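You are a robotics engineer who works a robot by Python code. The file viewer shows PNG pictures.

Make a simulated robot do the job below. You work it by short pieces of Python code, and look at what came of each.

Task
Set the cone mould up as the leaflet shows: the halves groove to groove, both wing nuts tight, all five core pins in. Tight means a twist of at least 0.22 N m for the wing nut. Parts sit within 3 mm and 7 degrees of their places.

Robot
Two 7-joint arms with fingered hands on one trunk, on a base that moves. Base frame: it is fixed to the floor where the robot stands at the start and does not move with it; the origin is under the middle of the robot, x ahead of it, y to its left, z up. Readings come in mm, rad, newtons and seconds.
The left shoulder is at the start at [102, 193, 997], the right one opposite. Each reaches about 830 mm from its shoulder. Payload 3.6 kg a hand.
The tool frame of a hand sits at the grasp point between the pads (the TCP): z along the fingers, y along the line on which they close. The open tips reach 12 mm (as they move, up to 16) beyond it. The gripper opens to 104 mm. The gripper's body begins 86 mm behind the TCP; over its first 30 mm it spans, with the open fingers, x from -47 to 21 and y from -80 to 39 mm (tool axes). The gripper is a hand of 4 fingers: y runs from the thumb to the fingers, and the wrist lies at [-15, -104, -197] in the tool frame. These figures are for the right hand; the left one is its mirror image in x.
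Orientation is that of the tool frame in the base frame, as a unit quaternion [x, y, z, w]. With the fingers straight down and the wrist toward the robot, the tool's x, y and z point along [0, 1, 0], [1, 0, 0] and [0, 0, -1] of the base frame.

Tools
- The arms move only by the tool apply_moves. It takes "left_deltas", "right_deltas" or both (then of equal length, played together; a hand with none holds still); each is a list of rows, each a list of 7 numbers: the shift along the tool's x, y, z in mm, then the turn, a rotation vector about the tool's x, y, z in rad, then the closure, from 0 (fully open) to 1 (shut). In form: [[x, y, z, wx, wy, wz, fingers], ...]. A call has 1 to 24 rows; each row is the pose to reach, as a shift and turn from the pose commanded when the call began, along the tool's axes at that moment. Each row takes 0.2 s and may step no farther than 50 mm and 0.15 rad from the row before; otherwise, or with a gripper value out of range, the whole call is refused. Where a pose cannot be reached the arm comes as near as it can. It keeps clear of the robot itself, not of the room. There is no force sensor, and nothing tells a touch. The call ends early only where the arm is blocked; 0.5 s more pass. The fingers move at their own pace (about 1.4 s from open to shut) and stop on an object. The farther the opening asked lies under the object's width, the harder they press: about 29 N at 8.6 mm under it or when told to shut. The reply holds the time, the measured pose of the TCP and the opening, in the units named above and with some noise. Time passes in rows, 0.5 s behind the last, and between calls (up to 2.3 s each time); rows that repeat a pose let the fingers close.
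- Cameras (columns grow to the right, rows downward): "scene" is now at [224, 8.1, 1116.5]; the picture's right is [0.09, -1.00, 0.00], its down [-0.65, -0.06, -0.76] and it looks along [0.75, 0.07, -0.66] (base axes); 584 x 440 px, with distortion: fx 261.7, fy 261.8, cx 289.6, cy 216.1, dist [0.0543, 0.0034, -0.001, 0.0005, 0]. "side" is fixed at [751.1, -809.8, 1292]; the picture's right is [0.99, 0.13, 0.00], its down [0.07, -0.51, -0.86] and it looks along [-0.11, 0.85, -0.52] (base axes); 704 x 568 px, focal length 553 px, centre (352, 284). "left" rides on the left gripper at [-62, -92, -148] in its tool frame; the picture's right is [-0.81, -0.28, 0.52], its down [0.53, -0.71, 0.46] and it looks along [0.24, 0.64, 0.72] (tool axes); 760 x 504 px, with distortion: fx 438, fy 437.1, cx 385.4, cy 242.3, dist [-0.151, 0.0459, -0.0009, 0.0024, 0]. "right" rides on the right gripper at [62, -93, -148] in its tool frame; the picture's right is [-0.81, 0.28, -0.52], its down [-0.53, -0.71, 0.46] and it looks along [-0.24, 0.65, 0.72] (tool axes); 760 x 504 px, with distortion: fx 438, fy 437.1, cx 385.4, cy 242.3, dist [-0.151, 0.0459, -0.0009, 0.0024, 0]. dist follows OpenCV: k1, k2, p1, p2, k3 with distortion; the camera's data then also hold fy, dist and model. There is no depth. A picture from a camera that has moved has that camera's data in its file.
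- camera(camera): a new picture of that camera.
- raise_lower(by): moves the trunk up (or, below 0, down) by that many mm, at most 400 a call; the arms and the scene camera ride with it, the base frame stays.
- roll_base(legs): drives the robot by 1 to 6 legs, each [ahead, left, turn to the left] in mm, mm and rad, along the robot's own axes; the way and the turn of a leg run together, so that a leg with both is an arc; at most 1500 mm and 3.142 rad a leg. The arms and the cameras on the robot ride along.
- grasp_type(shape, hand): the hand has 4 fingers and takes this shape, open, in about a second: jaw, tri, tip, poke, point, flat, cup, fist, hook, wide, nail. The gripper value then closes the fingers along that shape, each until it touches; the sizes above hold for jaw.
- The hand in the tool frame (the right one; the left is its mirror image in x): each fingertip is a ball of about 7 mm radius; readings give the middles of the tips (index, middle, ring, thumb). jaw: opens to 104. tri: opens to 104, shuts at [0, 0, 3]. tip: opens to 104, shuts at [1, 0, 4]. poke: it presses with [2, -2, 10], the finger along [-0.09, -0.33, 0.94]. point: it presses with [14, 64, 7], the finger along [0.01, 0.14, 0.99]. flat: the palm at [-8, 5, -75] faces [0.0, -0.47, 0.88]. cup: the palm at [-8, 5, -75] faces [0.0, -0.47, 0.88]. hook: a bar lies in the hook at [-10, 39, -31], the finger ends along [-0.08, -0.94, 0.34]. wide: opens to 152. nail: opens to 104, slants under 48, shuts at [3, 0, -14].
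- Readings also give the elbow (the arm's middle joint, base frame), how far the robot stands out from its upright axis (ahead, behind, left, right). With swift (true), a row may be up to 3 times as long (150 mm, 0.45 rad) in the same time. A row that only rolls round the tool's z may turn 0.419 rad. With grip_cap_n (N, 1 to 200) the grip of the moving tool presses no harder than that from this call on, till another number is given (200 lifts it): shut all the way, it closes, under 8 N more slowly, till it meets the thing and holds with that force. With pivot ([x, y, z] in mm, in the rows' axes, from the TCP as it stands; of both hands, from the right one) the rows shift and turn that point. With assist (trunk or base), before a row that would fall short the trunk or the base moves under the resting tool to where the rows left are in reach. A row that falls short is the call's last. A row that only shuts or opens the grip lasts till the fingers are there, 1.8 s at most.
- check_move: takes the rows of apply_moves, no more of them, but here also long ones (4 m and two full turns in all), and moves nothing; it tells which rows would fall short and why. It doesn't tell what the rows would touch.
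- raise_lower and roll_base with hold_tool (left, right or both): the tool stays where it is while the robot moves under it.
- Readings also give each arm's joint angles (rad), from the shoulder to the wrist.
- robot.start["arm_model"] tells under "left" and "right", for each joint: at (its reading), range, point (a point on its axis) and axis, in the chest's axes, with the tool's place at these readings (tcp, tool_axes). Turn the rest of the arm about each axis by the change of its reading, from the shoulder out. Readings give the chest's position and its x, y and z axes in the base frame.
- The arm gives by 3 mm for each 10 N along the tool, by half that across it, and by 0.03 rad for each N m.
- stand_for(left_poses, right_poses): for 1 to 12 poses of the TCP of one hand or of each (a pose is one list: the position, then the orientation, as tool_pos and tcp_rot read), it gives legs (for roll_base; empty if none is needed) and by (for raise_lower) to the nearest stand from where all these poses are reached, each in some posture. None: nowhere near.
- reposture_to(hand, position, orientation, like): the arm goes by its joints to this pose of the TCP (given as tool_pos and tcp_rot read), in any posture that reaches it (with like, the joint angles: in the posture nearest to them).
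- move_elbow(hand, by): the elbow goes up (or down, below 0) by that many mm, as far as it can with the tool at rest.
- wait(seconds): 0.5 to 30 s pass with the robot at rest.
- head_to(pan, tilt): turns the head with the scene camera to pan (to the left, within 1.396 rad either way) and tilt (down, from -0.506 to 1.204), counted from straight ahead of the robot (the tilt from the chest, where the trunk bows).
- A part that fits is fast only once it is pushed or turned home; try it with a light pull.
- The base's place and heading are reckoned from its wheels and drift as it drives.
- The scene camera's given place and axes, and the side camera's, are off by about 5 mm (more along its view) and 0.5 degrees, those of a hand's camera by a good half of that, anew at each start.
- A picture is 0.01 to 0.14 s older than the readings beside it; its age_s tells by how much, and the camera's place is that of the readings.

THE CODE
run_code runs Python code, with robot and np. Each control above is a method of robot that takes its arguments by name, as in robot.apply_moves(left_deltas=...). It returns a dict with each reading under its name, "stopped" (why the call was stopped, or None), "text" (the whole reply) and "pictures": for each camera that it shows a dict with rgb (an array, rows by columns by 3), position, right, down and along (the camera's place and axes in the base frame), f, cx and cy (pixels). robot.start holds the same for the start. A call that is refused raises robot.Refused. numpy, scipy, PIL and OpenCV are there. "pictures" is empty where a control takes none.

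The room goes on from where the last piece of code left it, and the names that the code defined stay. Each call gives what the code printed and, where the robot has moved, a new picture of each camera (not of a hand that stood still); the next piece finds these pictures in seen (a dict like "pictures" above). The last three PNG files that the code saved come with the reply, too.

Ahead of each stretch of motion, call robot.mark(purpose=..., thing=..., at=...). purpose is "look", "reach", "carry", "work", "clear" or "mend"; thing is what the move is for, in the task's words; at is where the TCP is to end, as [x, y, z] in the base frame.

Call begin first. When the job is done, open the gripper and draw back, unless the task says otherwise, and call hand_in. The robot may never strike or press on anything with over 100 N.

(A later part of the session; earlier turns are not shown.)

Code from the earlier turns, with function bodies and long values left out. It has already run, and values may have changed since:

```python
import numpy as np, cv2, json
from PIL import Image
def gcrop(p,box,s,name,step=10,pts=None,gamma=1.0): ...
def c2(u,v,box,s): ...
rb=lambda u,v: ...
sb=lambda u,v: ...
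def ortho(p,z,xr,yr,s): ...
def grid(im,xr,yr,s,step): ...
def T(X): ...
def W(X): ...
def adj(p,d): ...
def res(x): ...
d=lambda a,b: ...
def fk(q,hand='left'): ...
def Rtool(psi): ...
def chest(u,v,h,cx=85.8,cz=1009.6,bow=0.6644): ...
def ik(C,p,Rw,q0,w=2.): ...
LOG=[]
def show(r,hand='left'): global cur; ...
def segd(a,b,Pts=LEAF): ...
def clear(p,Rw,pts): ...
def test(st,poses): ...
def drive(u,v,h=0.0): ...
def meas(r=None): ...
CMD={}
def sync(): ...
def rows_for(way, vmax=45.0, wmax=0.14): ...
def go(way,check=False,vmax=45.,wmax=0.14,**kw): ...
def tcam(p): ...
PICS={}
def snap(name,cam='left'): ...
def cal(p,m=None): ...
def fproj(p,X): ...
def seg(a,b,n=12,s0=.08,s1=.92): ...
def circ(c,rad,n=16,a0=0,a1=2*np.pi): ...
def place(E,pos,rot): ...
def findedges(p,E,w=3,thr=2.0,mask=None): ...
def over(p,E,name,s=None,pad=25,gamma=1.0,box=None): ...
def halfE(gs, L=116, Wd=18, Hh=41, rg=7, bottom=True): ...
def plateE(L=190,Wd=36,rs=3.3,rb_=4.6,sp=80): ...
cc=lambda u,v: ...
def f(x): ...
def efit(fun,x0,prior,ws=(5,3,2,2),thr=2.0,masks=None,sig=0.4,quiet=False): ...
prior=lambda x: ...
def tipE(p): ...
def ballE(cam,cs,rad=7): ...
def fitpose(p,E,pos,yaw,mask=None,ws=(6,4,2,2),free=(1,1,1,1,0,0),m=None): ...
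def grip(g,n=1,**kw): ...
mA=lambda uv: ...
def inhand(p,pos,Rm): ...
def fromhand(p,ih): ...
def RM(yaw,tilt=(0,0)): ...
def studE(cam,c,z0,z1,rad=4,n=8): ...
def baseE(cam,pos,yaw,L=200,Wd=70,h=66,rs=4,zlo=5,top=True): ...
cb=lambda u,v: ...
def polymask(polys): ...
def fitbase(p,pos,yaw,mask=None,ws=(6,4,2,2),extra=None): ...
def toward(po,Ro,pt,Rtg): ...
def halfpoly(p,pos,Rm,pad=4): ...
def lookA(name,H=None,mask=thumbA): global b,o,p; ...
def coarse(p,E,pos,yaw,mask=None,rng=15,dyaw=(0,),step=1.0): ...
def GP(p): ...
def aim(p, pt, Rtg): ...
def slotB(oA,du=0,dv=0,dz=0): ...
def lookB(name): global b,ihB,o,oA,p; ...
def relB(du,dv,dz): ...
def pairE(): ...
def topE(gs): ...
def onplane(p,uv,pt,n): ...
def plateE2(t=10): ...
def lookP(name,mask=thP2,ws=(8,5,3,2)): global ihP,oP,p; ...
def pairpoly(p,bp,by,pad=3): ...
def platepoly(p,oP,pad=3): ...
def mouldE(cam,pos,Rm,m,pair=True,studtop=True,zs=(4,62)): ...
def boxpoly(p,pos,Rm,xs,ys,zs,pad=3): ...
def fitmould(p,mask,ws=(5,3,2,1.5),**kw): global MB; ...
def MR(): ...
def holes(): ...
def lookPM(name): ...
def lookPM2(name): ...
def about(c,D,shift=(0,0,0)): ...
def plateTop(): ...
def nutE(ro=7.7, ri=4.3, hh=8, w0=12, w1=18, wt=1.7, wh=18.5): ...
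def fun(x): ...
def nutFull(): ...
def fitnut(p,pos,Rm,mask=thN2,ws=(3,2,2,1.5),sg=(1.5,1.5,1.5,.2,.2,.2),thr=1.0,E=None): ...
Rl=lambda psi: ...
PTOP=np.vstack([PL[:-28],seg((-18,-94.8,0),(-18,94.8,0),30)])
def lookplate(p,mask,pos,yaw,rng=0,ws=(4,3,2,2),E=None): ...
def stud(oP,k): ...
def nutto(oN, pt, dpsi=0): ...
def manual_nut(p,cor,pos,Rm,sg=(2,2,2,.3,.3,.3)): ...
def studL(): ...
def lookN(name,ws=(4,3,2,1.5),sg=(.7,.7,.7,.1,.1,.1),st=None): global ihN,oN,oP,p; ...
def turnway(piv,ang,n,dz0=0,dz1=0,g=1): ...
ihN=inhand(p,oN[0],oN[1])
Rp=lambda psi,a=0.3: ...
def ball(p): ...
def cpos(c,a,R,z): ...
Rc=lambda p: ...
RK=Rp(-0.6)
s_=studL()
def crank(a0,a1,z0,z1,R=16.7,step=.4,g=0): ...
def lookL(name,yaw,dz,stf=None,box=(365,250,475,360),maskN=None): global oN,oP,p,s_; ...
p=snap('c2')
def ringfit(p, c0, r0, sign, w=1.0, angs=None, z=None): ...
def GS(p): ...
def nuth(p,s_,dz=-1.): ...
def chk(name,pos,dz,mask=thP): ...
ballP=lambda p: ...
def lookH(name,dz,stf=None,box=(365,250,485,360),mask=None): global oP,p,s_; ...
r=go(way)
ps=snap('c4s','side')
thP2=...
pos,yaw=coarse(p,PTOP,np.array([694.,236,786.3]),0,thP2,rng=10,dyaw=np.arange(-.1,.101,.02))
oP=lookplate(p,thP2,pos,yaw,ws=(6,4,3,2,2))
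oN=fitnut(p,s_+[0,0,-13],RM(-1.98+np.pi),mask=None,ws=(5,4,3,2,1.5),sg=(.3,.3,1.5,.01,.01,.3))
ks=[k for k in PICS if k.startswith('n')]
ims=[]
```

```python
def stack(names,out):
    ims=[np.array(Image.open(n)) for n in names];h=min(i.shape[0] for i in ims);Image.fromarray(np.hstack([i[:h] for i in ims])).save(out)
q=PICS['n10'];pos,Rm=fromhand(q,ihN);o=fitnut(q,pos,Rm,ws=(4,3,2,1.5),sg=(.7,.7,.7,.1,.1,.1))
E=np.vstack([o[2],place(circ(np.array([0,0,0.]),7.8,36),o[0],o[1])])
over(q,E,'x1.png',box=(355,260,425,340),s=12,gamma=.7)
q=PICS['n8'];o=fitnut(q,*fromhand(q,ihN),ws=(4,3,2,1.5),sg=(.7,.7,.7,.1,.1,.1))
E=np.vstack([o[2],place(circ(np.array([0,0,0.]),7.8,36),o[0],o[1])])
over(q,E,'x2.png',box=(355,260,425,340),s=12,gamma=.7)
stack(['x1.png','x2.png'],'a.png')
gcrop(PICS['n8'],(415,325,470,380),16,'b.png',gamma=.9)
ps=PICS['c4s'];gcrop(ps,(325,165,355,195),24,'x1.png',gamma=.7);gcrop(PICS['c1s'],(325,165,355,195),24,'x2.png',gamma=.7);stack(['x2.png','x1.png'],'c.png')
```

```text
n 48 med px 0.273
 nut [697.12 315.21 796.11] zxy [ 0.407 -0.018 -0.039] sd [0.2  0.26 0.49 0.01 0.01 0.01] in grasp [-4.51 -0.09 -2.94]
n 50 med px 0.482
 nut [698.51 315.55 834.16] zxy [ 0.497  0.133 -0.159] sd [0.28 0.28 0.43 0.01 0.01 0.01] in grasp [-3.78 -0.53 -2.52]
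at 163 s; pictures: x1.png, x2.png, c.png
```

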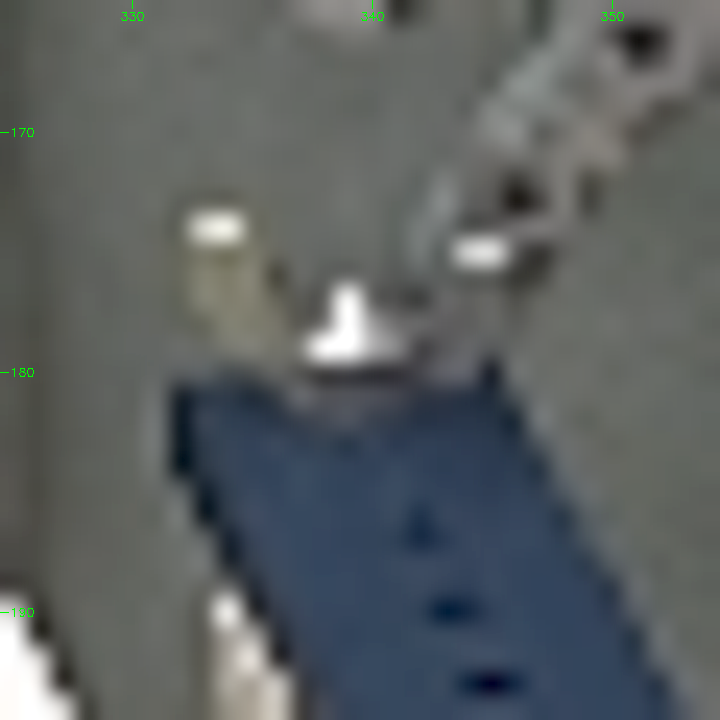

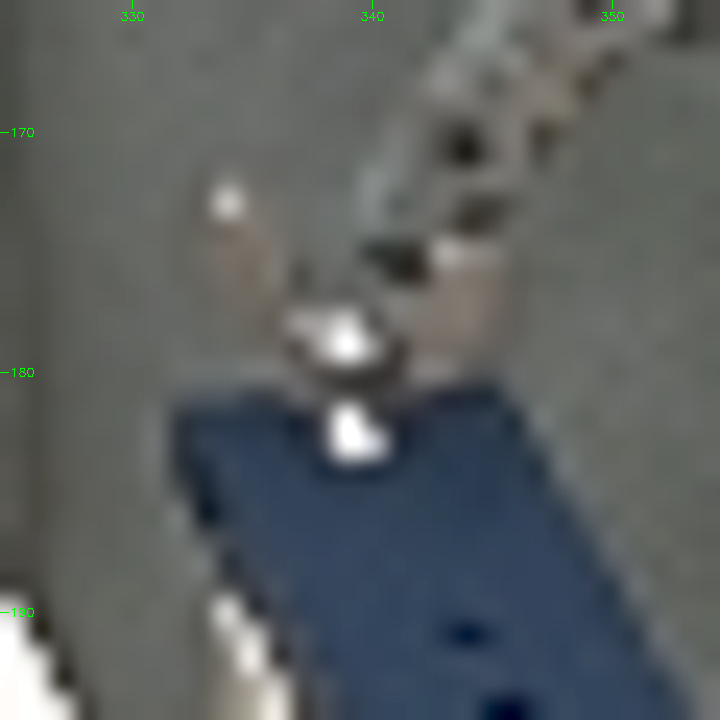

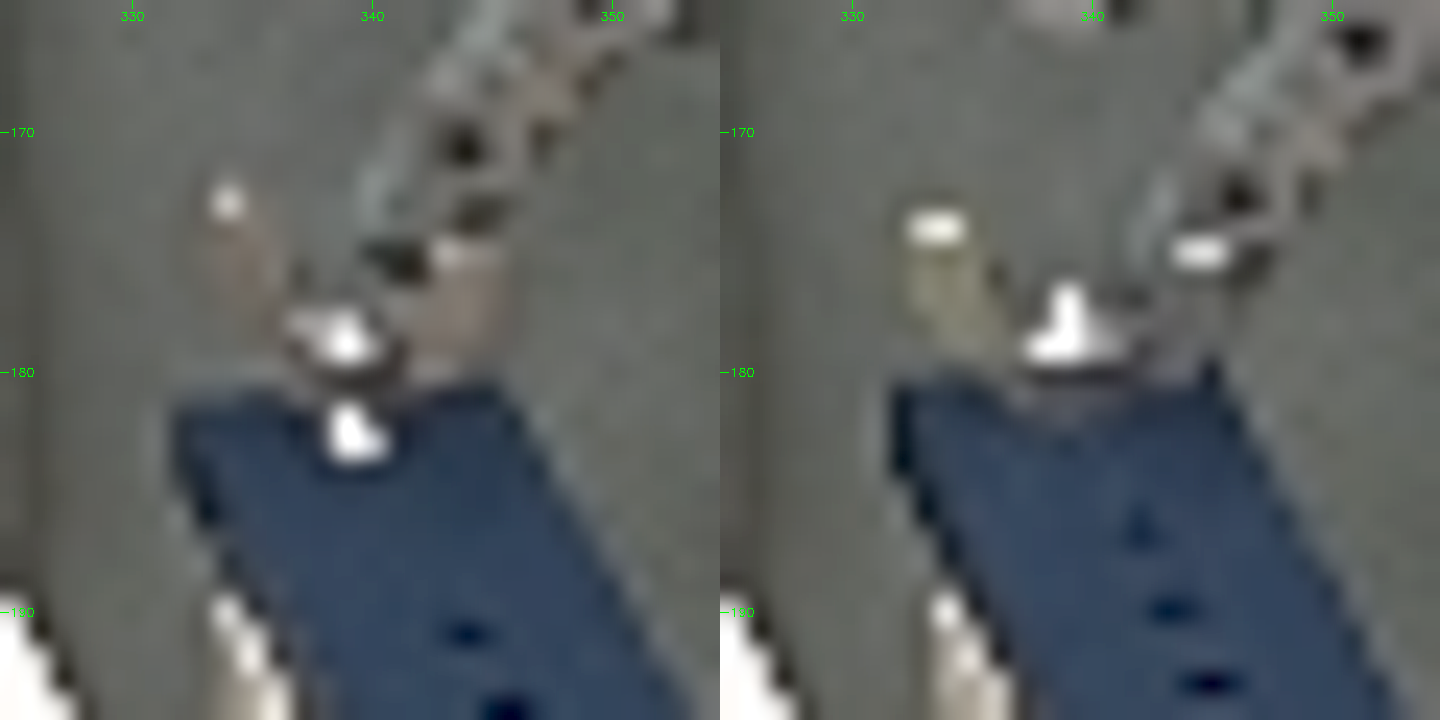

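View /tmp/a.png

```text
The path /tmp/a.png does not exist. Please provide a valid path.
```

```python
import os;print(os.getcwd())
Image.open('a.png').save('d.png');Image.open('b.png').save('e.png')
```

```text
/workdir/runs/start0
at 163 s; pictures: d.png, e.png
```

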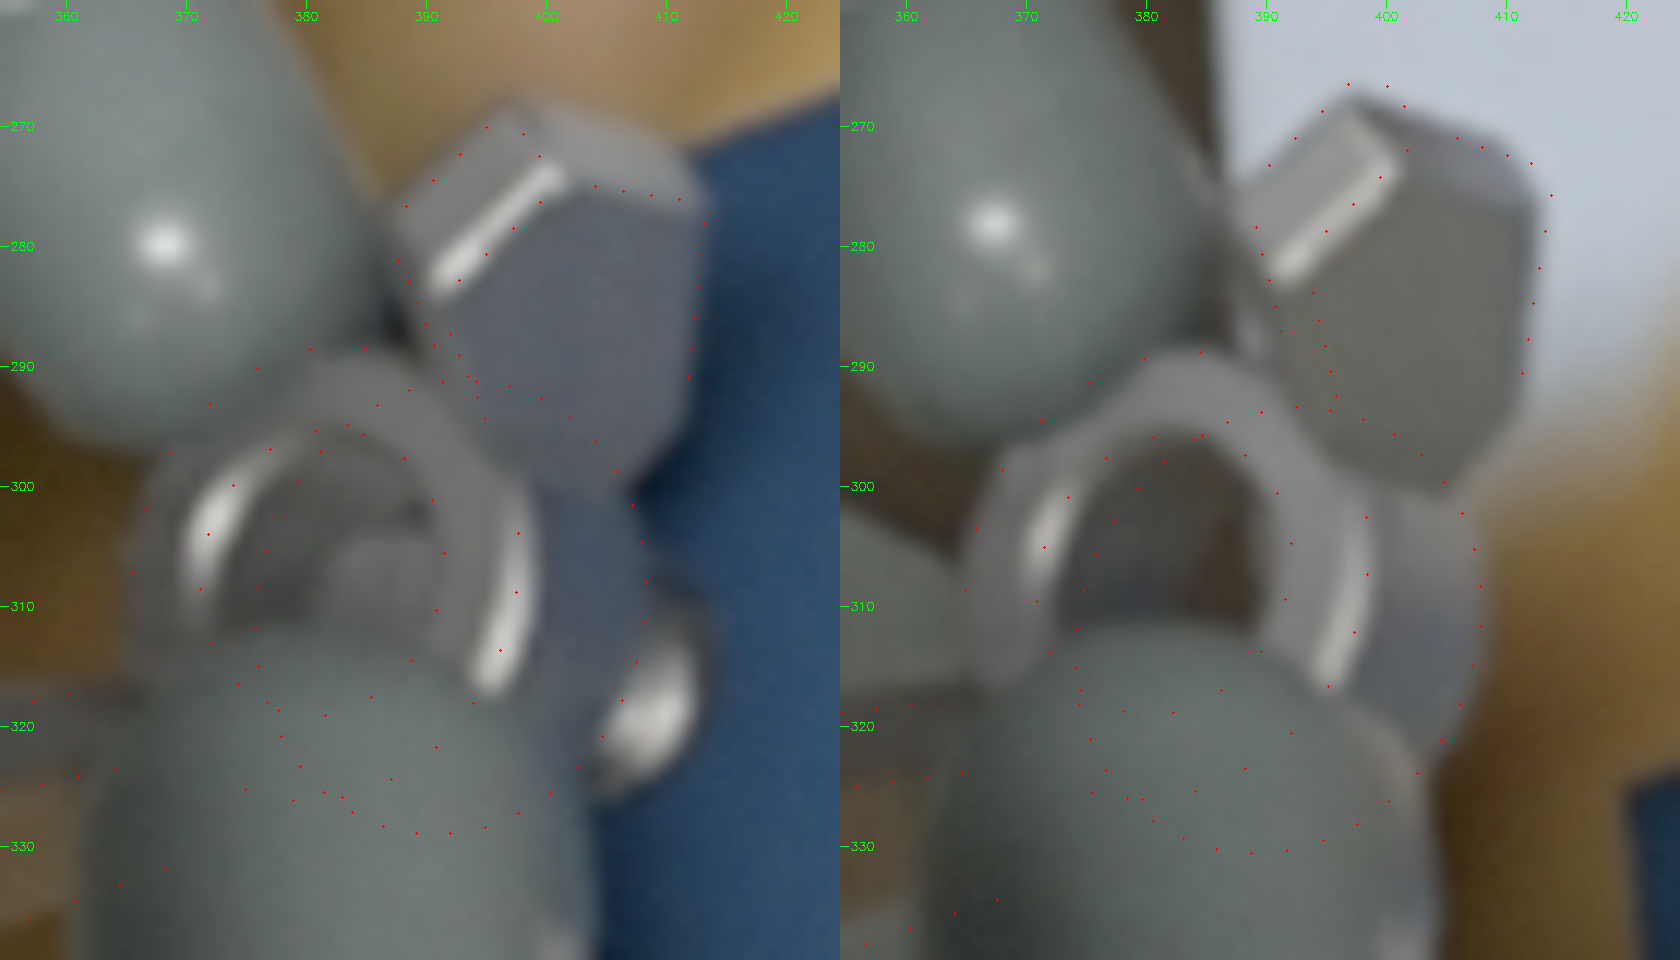

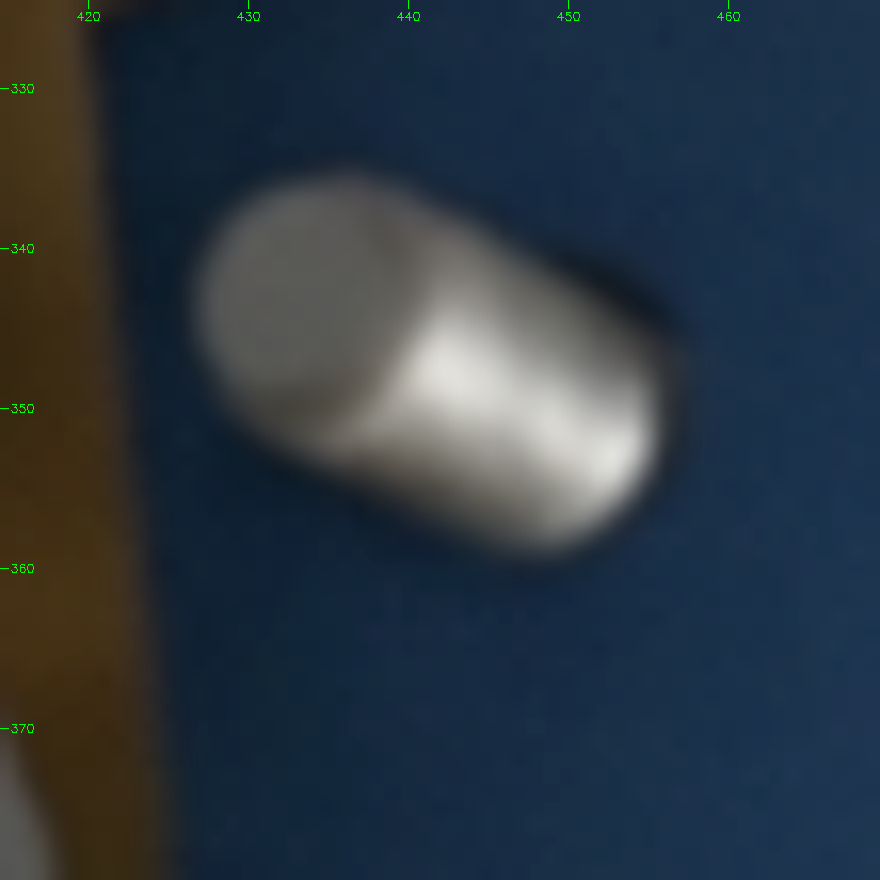

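```python
s_=s_+[.6,0,0]
cC=CMD['p']-(ballP(p)-s_);print(cC)
way=crank(.13,-.45,-.4,0.3,step=.3,R=16)
robot.mark(purpose='work',thing='left wing nut',at=list(W(way[-1][0])))
r=go(way)
p=snap('c5')
Image.fromarray(np.hstack([PICS['c4']['rgb'][:,340:],p['rgb'][:,340:]])).resize((1680,1008),Image.BICUBIC).save('a.png')
thP3=polymask([[(0,90),(150,150),(250,115),(300,135),(400,280),(420,285),(445,300),(460,325),(460,400),(400,400),(380,420),(0,504)]])
pos,yaw=coarse(p,PTOP,oP[0],oP[1],thP3,rng=8,dyaw=np.arange(-.1,.101,.02))
oP=lookplate(p,thP3,pos,yaw,ws=(6,4,3,2,2));s_=studL()+[.5,.15,0];print(s_,ballP(p)-s_)
```

```text
[695.2  325.6  802.57]
t 163.5 stop None T [710.72 318.69 803.9 ] rpy [ 0.007  0.3   -0.602] open 0.2 elb [ 470.  537. 1101.] q [ 1.61  1.24 -1.41  1.7   1.3  -0.97  0.23] base [134.07 142.46] 0.006 chest [136.6, 179.9, 1165.5]
  meas-cmd [1.11 0.05 1.03] [ 0.0058 -0.0037 -0.0038]
coarse (np.float64(1702.8864905025555), np.float64(1.0), np.float64(-1.0), np.float64(1.3877787807814457e-17))
n 114 med px 0.099
 pos [694.1  240.14 787.26] yaw -0.0145 tilt -0.0000 0.0000 sd [0.044 0.053 0.138 0.001 0.    0.   ]
[695.32 320.75 801.36] [13.77 -7.17 -0.68]
at 164 s; pictures: scene, left, side, a.png
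```

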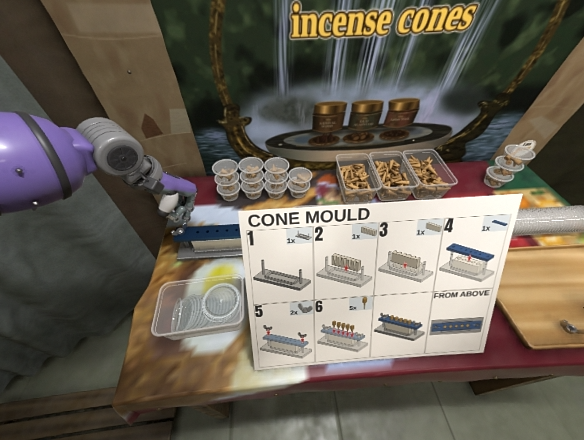

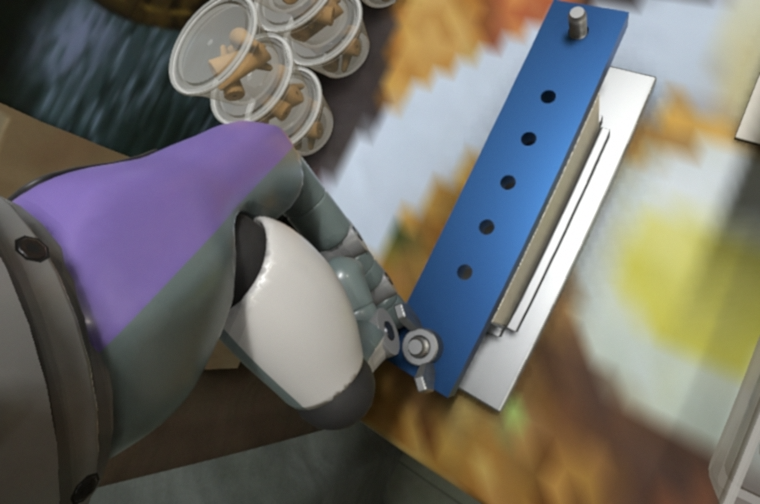

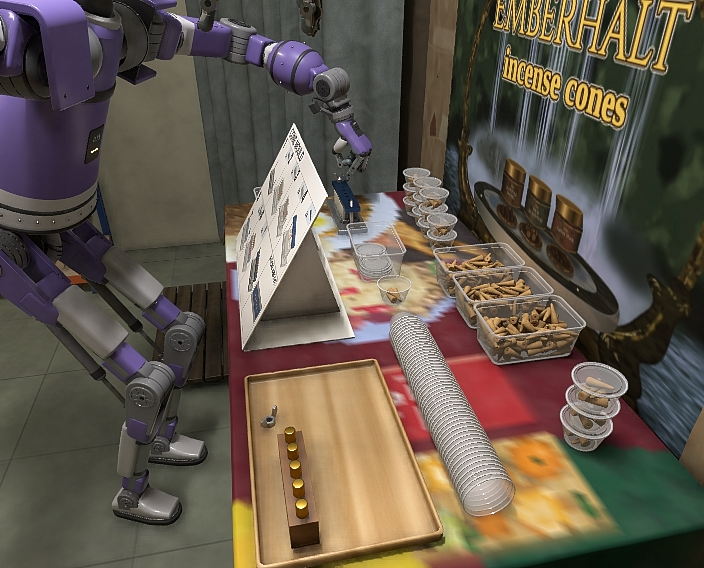

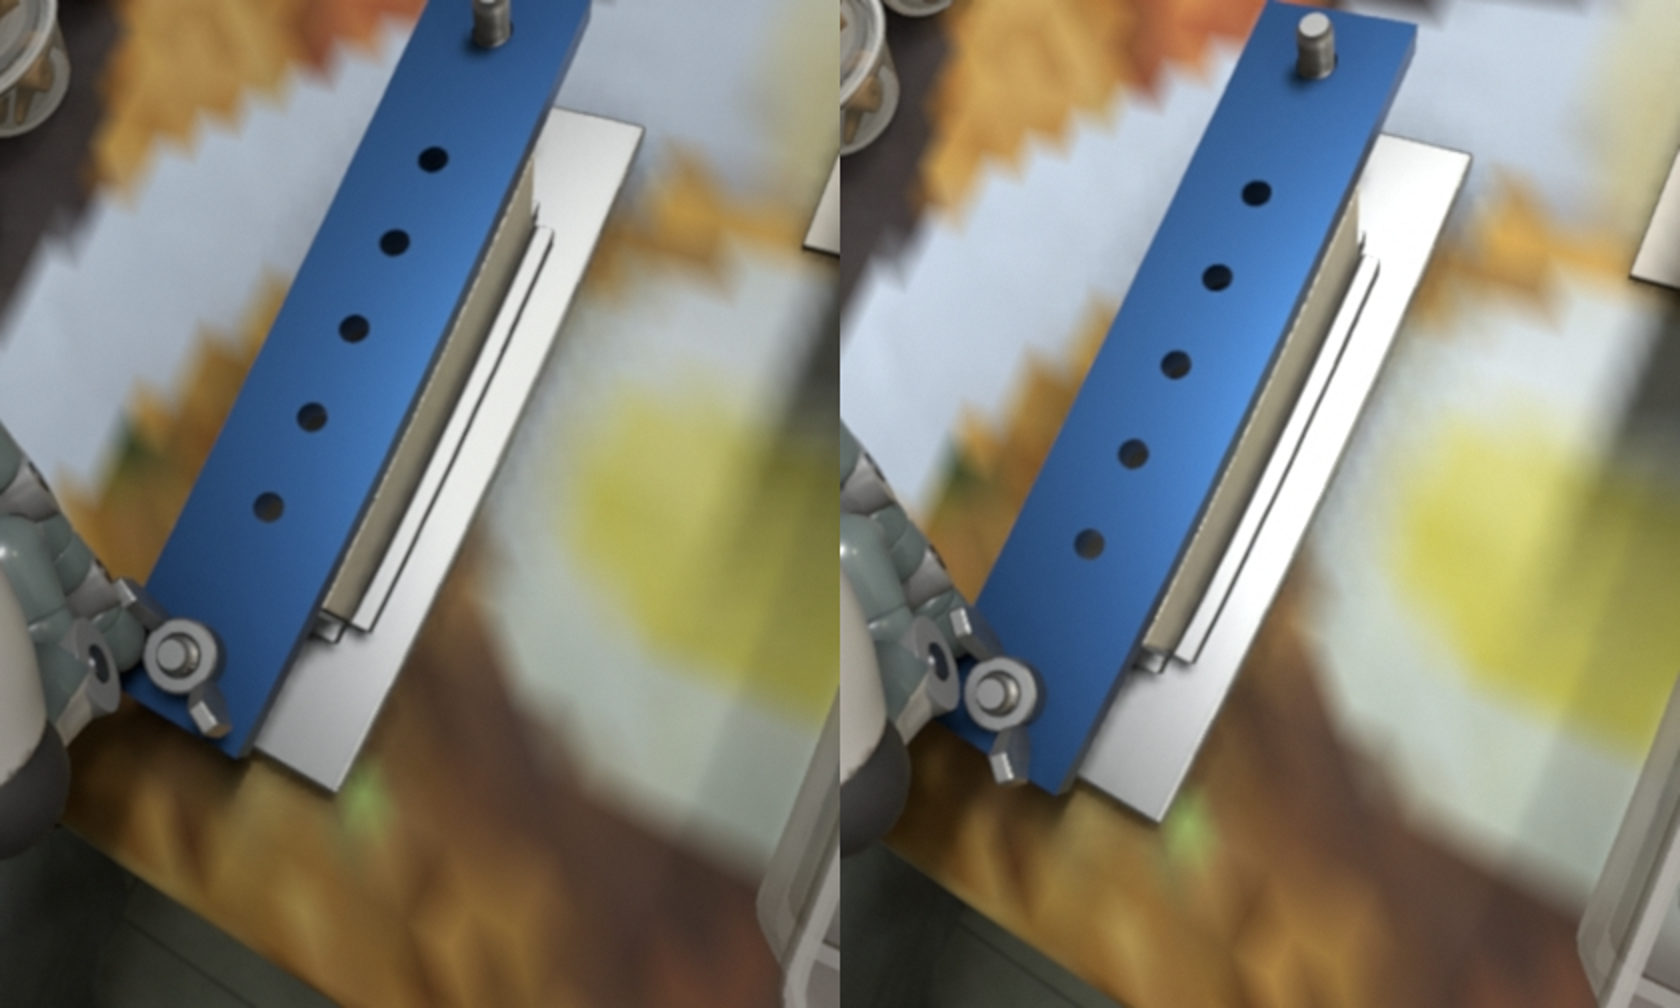

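```python
cC=cC+np.array([-0.3,-0.5,0.7])
way=crank(-.45,-1.0,0.5,2.5,step=.3,R=16.3)+crank(-1.0,.5-2*np.pi,2.5,2.,step=.3,R=16.3)
print(len(way))
robot.mark(purpose='work',thing='left wing nut',at=list(W(way[-1][0])))
r=go(way)
p=snap('c6')
pos,yaw=coarse(p,PTOP,oP[0],oP[1],thP3,rng=8,dyaw=np.arange(-.1,.101,.02))
oP=lookplate(p,thP3,pos,yaw,ws=(6,4,3,2,2));SL=np.array([0.05,80.46,14.1])
lookH('c6b',-5,mask=thP3)
```

```text
18
t 167.6 stop None T [709.22 335.63 805.8 ] rpy [ 0.007  0.303 -0.599] open 0.2 elb [ 463.  538. 1105.] q [ 1.58  1.28 -1.38  1.7   1.32 -0.97  0.18] base [134.1  142.56] 0.006 chest [135.2, 178.0, 1165.6]
  meas-cmd [0.01 2.72 0.53] [ 0.0074 -0.0014 -0.001 ]
coarse (np.float64(1650.6968292118006), np.float64(0.0), np.float64(1.0), np.float64(0.020000000000000018))
n 112 med px 0.13
 pos [693.89 240.85 788.19] yaw -0.0041 tilt -0.0000 0.0000 sd [0.057 0.071 0.187 0.001 0.    0.   ]
n 112 med px 0.135
 pos [693.89 240.85 788.19] yaw -0.0040 tilt -0.0000 0.0000 sd [0.057 0.071 0.187 0.001 0.    0.   ]
stud [694.76 320.89 802.29] r 2.85 res 0.064 | nut bottom above plate: inner (np.float64(0.94), array([ 0.01, -0.05]), np.float64(4.85), np.float64(0.068), 48) outer (np.float64(1.01), array([ 0.01, -0.02]), np.float64(7.43), np.float64(0.041), 47) slope 0.34
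ball-stud [13.22  9.07  1.27] R,a 16.02865793933136 0.6015040538277543 [-1.8, 0.4, 3.2] stud-plate [ 0.37 -0.57  0.  ]
   vs plate 1.65
   vs plate 1.74
at 168 s; pictures: scene, left, side, a.png
```

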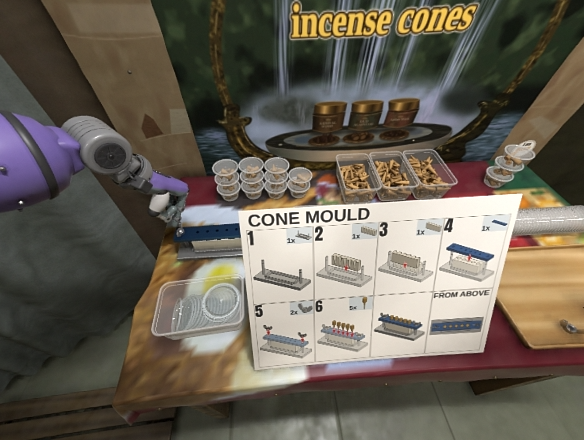

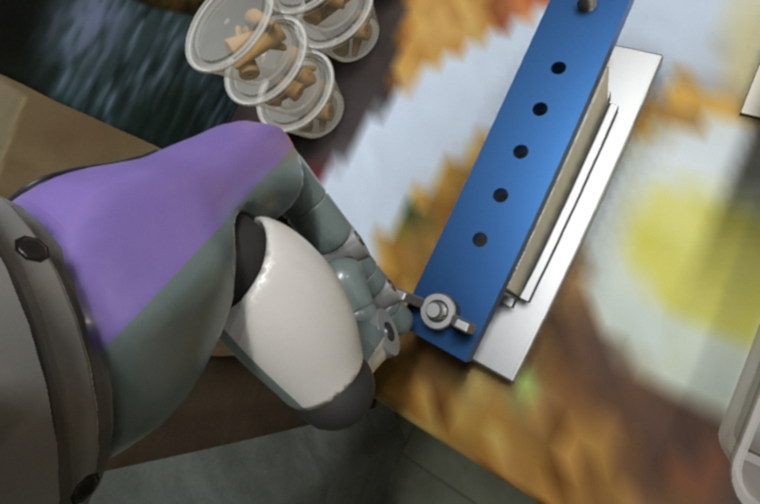

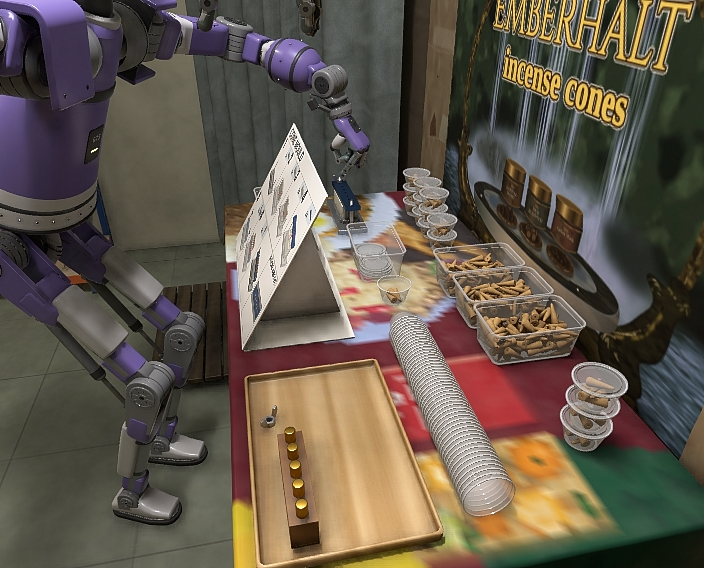

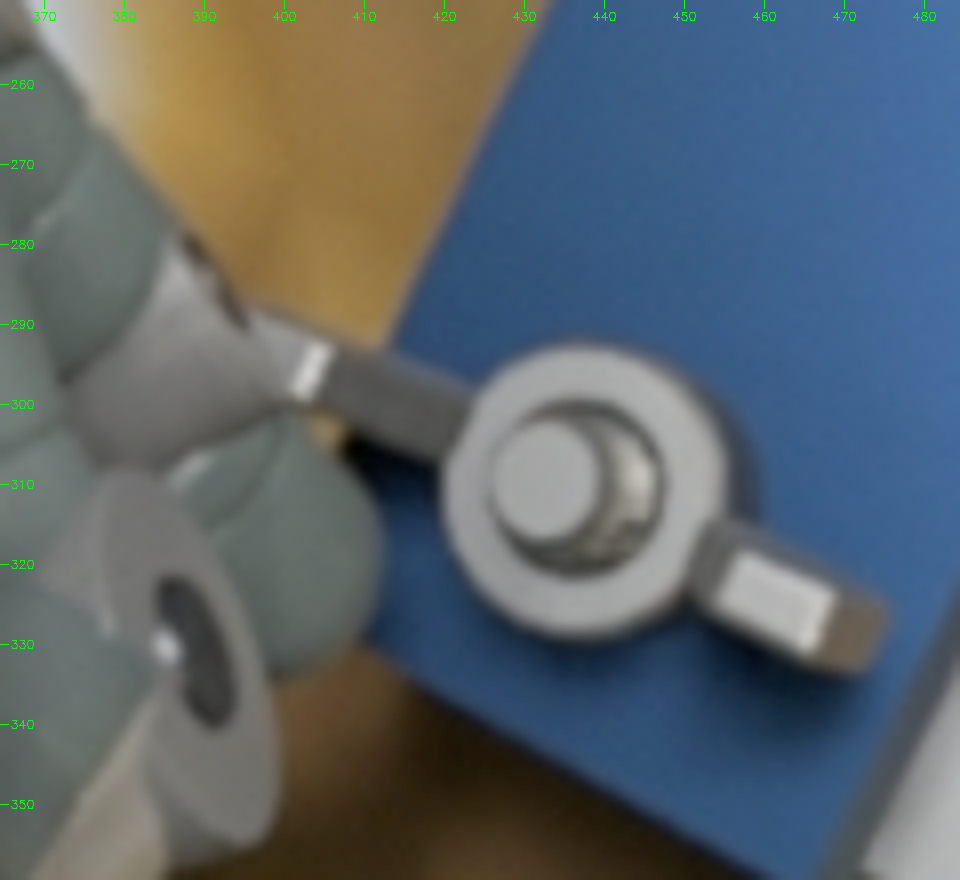

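```python
for n in ['c1b','c2b','c3','c4b','c5','c6','c6b']:
    q=PICS[n];print(n,q['position'],end=' ')
    pos0={'c1b':(693.8,233.8,786.2),'c2b':(694.8,233.7,786),'c3':(693.8,232.5,786.4),'c4b':(694.1,240.3,785.4),'c5':(694.1,240.1,787.3)}.get(n,(693.9,240.85,788.2))
    fitpose(q,PTOP,np.array(pos0),-.016 if n in('c4b','c5') else -.004,mask=thP3,ws=(4,3,2,2),free=(1,1,1,1,1,1))
ps=snap('c6s','side')
Image.fromarray(np.hstack([PICS['c1s']['rgb'][165:240,322:378],PICS['c4s']['rgb'][165:240,322:378],ps['rgb'][165:240,322:378]])).resize((1680,750),Image.BICUBIC).save('b.png')
Image.fromarray(np.hstack([PICS['c2b']['rgb'][:400,390:680],PICS['c6b']['rgb'][:400,390:680]])).resize((1450,1000),Image.BICUBIC).save('a.png')
```

```text
c1b [632.06 303.05 976.  ] n 112 med px 0.088
 pos [693.73 233.85 786.51] yaw -0.0033 tilt 0.0031 0.0101 sd [0.124 0.127 0.398 0.002 0.005 0.008]
c2b [637.49 301.89 973.3 ] n 113 med px 0.084
 pos [694.76 233.73 786.2 ] yaw -0.0017 tilt 0.0050 0.0097 sd [0.072 0.078 0.241 0.001 0.004 0.006]
c3 [636.38 299.63 971.7 ] n 112 med px 0.083
 pos [693.75 232.51 786.49] yaw -0.0023 tilt 0.0050 0.0061 sd [0.108 0.116 0.365 0.001 0.005 0.008]
c4b [638.07 300.84 969.7 ] n 112 med px 0.104
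 pos [694.02 240.37 785.64] yaw -0.0151 tilt 0.0044 0.0050 sd [0.096 0.096 0.333 0.001 0.005 0.007]
c5 [637.46 291.52 971.5 ] n 114 med px 0.099
 pos [694.13 240.12 787.14] yaw -0.0150 tilt -0.0018 -0.0008 sd [0.085 0.073 0.292 0.001 0.003 0.007]
c6 [636.43 307.98 974.5 ] n 112 med px 0.092
 pos [694.06 240.71 787.58] yaw -0.0090 tilt -0.0186 0.0057 sd [0.104 0.111 0.353 0.001 0.005 0.008]
c6b [636.43 307.98 974.5 ] n 112 med px 0.091
 pos [694.06 240.71 787.6 ] yaw -0.0090 tilt -0.0185 0.0057 sd [0.104 0.112 0.353 0.001 0.005 0.008]
at 168 s; pictures: b.png, a.png
```

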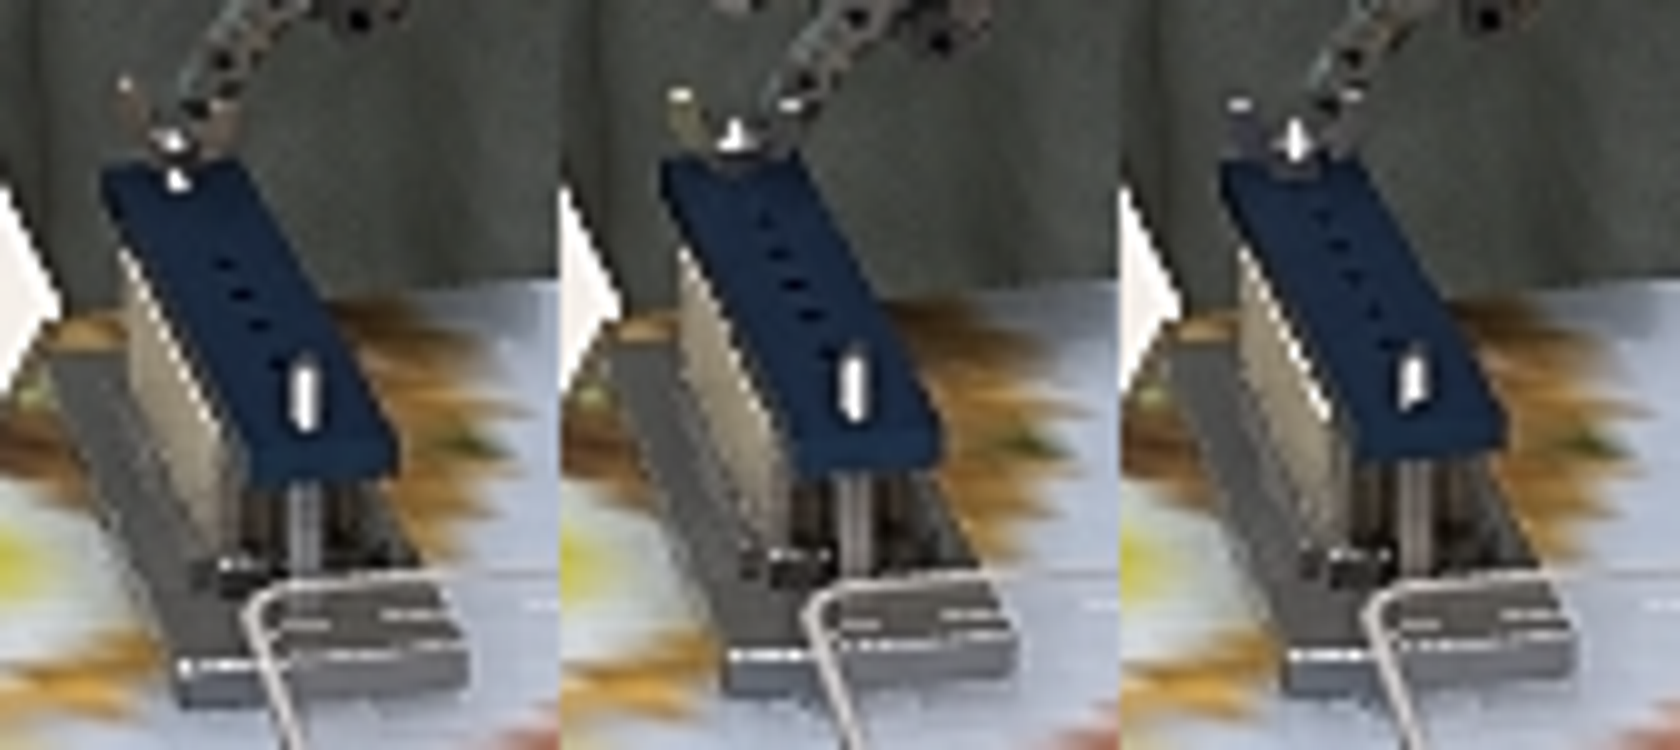

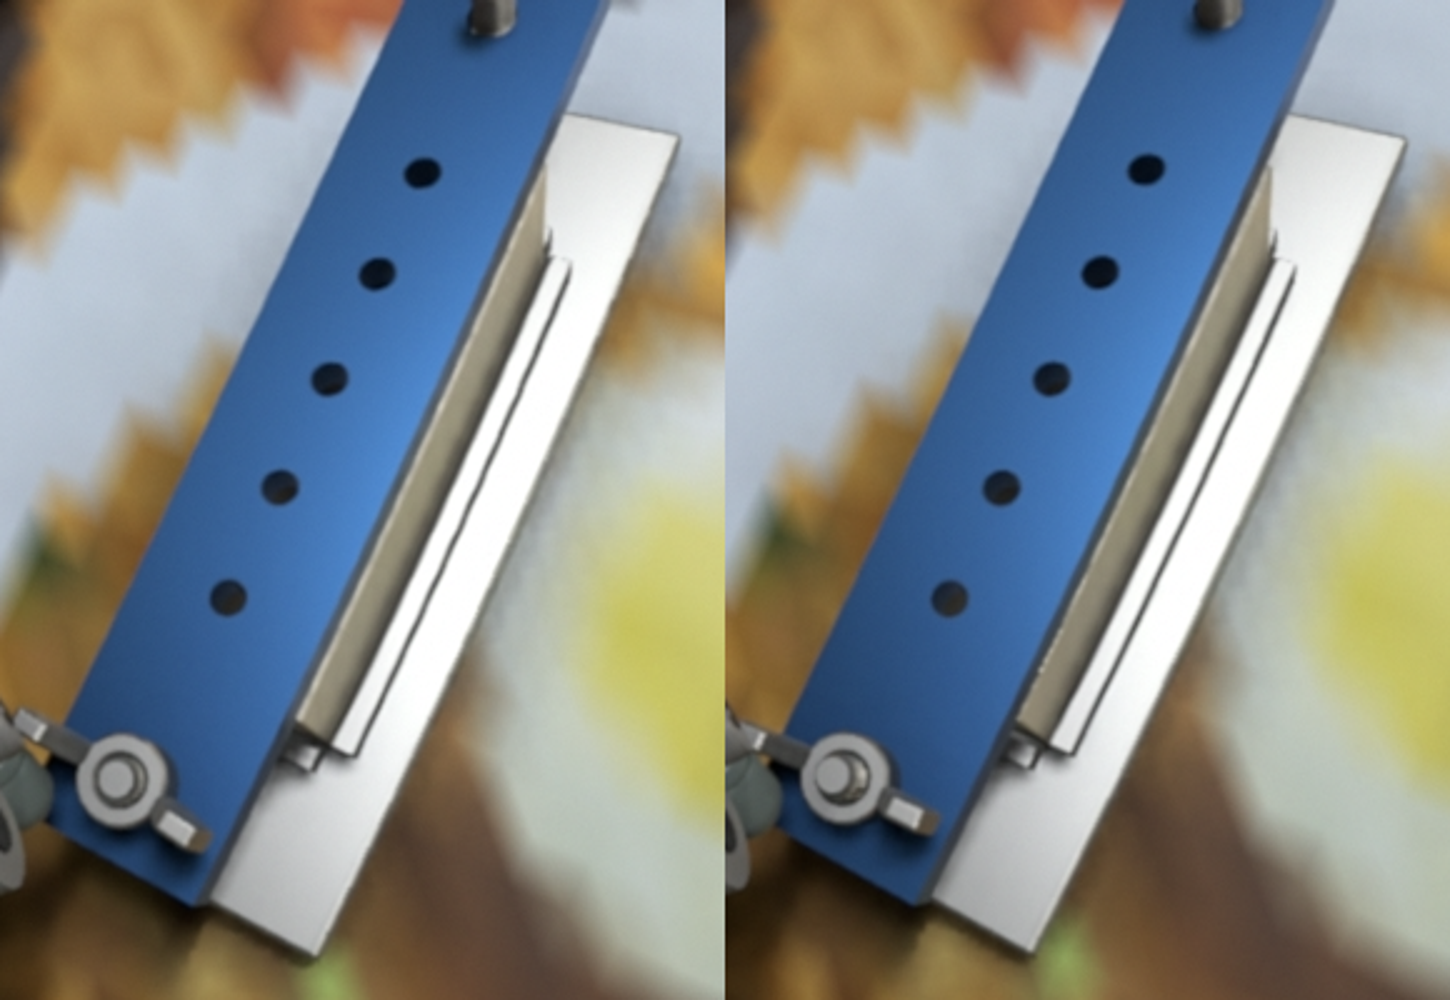

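```python
way=crank(.5,2.2,2.,2.2,step=.45,R=16.3)+crank(2.2,4.72,2.2,2.2,step=.3,R=16.3)
robot.mark(purpose='mend',thing='left wing nut',at=list(W(way[-1][0])))
r=go(way)
e=cpos(cC,4.55,17,cC[2]+12)
tgt=np.array([708.,312,858])
robot.mark(purpose='clear',thing='left wing nut',at=list(W(tgt)))
r=go([(e,RK,0,1),(e+[2,0,16],RK,0,1),(tgt,RK,0,1)])
p=snap('c7')
pos,yaw=coarse(p,PTOP,np.array([694,240.5,786.5]),-.01,thP3,rng=6,dyaw=np.arange(-.04,.041,.02))
oP=fitpose(p,PTOP,pos,yaw,mask=thP3,ws=(5,4,3,2,2),free=(1,1,1,1,1,1))
ps=snap('c7s','side')
Image.fromarray(np.hstack([PICS['c4s']['rgb'][165:240,322:378],PICS['c6s']['rgb'][165:240,322:378],ps['rgb'][165:240,322:378]])).resize((1680,750),Image.BICUBIC).save('b.png')
gcrop(p,(380,40,660,420),3,'a.png',step=20)
```

```text
t 170.6 stop None T [694.2  308.99 805.3 ] rpy [ 0.004  0.303 -0.602] open 0.2 elb [ 468.  535. 1101.] q [ 1.57  1.26 -1.36  1.77  1.25 -0.99  0.3 ] base [134.07 142.46] 0.006 chest [135.7, 177.7, 1165.5]
  meas-cmd [-0.83  0.19 -0.17] [ 0.0046  0.0001 -0.0034]
t 171.7 stop None T [707.72 312.53 856.  ] rpy [ 0.001  0.3   -0.603] open 0.2 elb [ 469.  536. 1116.] q [ 1.67  1.27 -1.33  1.77  1.34 -1.11  0.25] base [134.07 142.46] 0.006 chest [135.9, 178.2, 1167.6]
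  meas-cmd [-0.28  0.53 -2.  ] [ 0.0008 -0.0012 -0.003 ]
coarse (np.float64(1748.1208546601865), np.float64(1.0), np.float64(-1.0), np.float64(0.0))
n 108 med px 0.091
 pos [694.94 240.05 786.92] yaw -0.0200 tilt 0.0007 0.0051 sd [0.079 0.063 0.318 0.001 0.003 0.008]
at 172 s; pictures: scene, left, side, b.png, a.png
```

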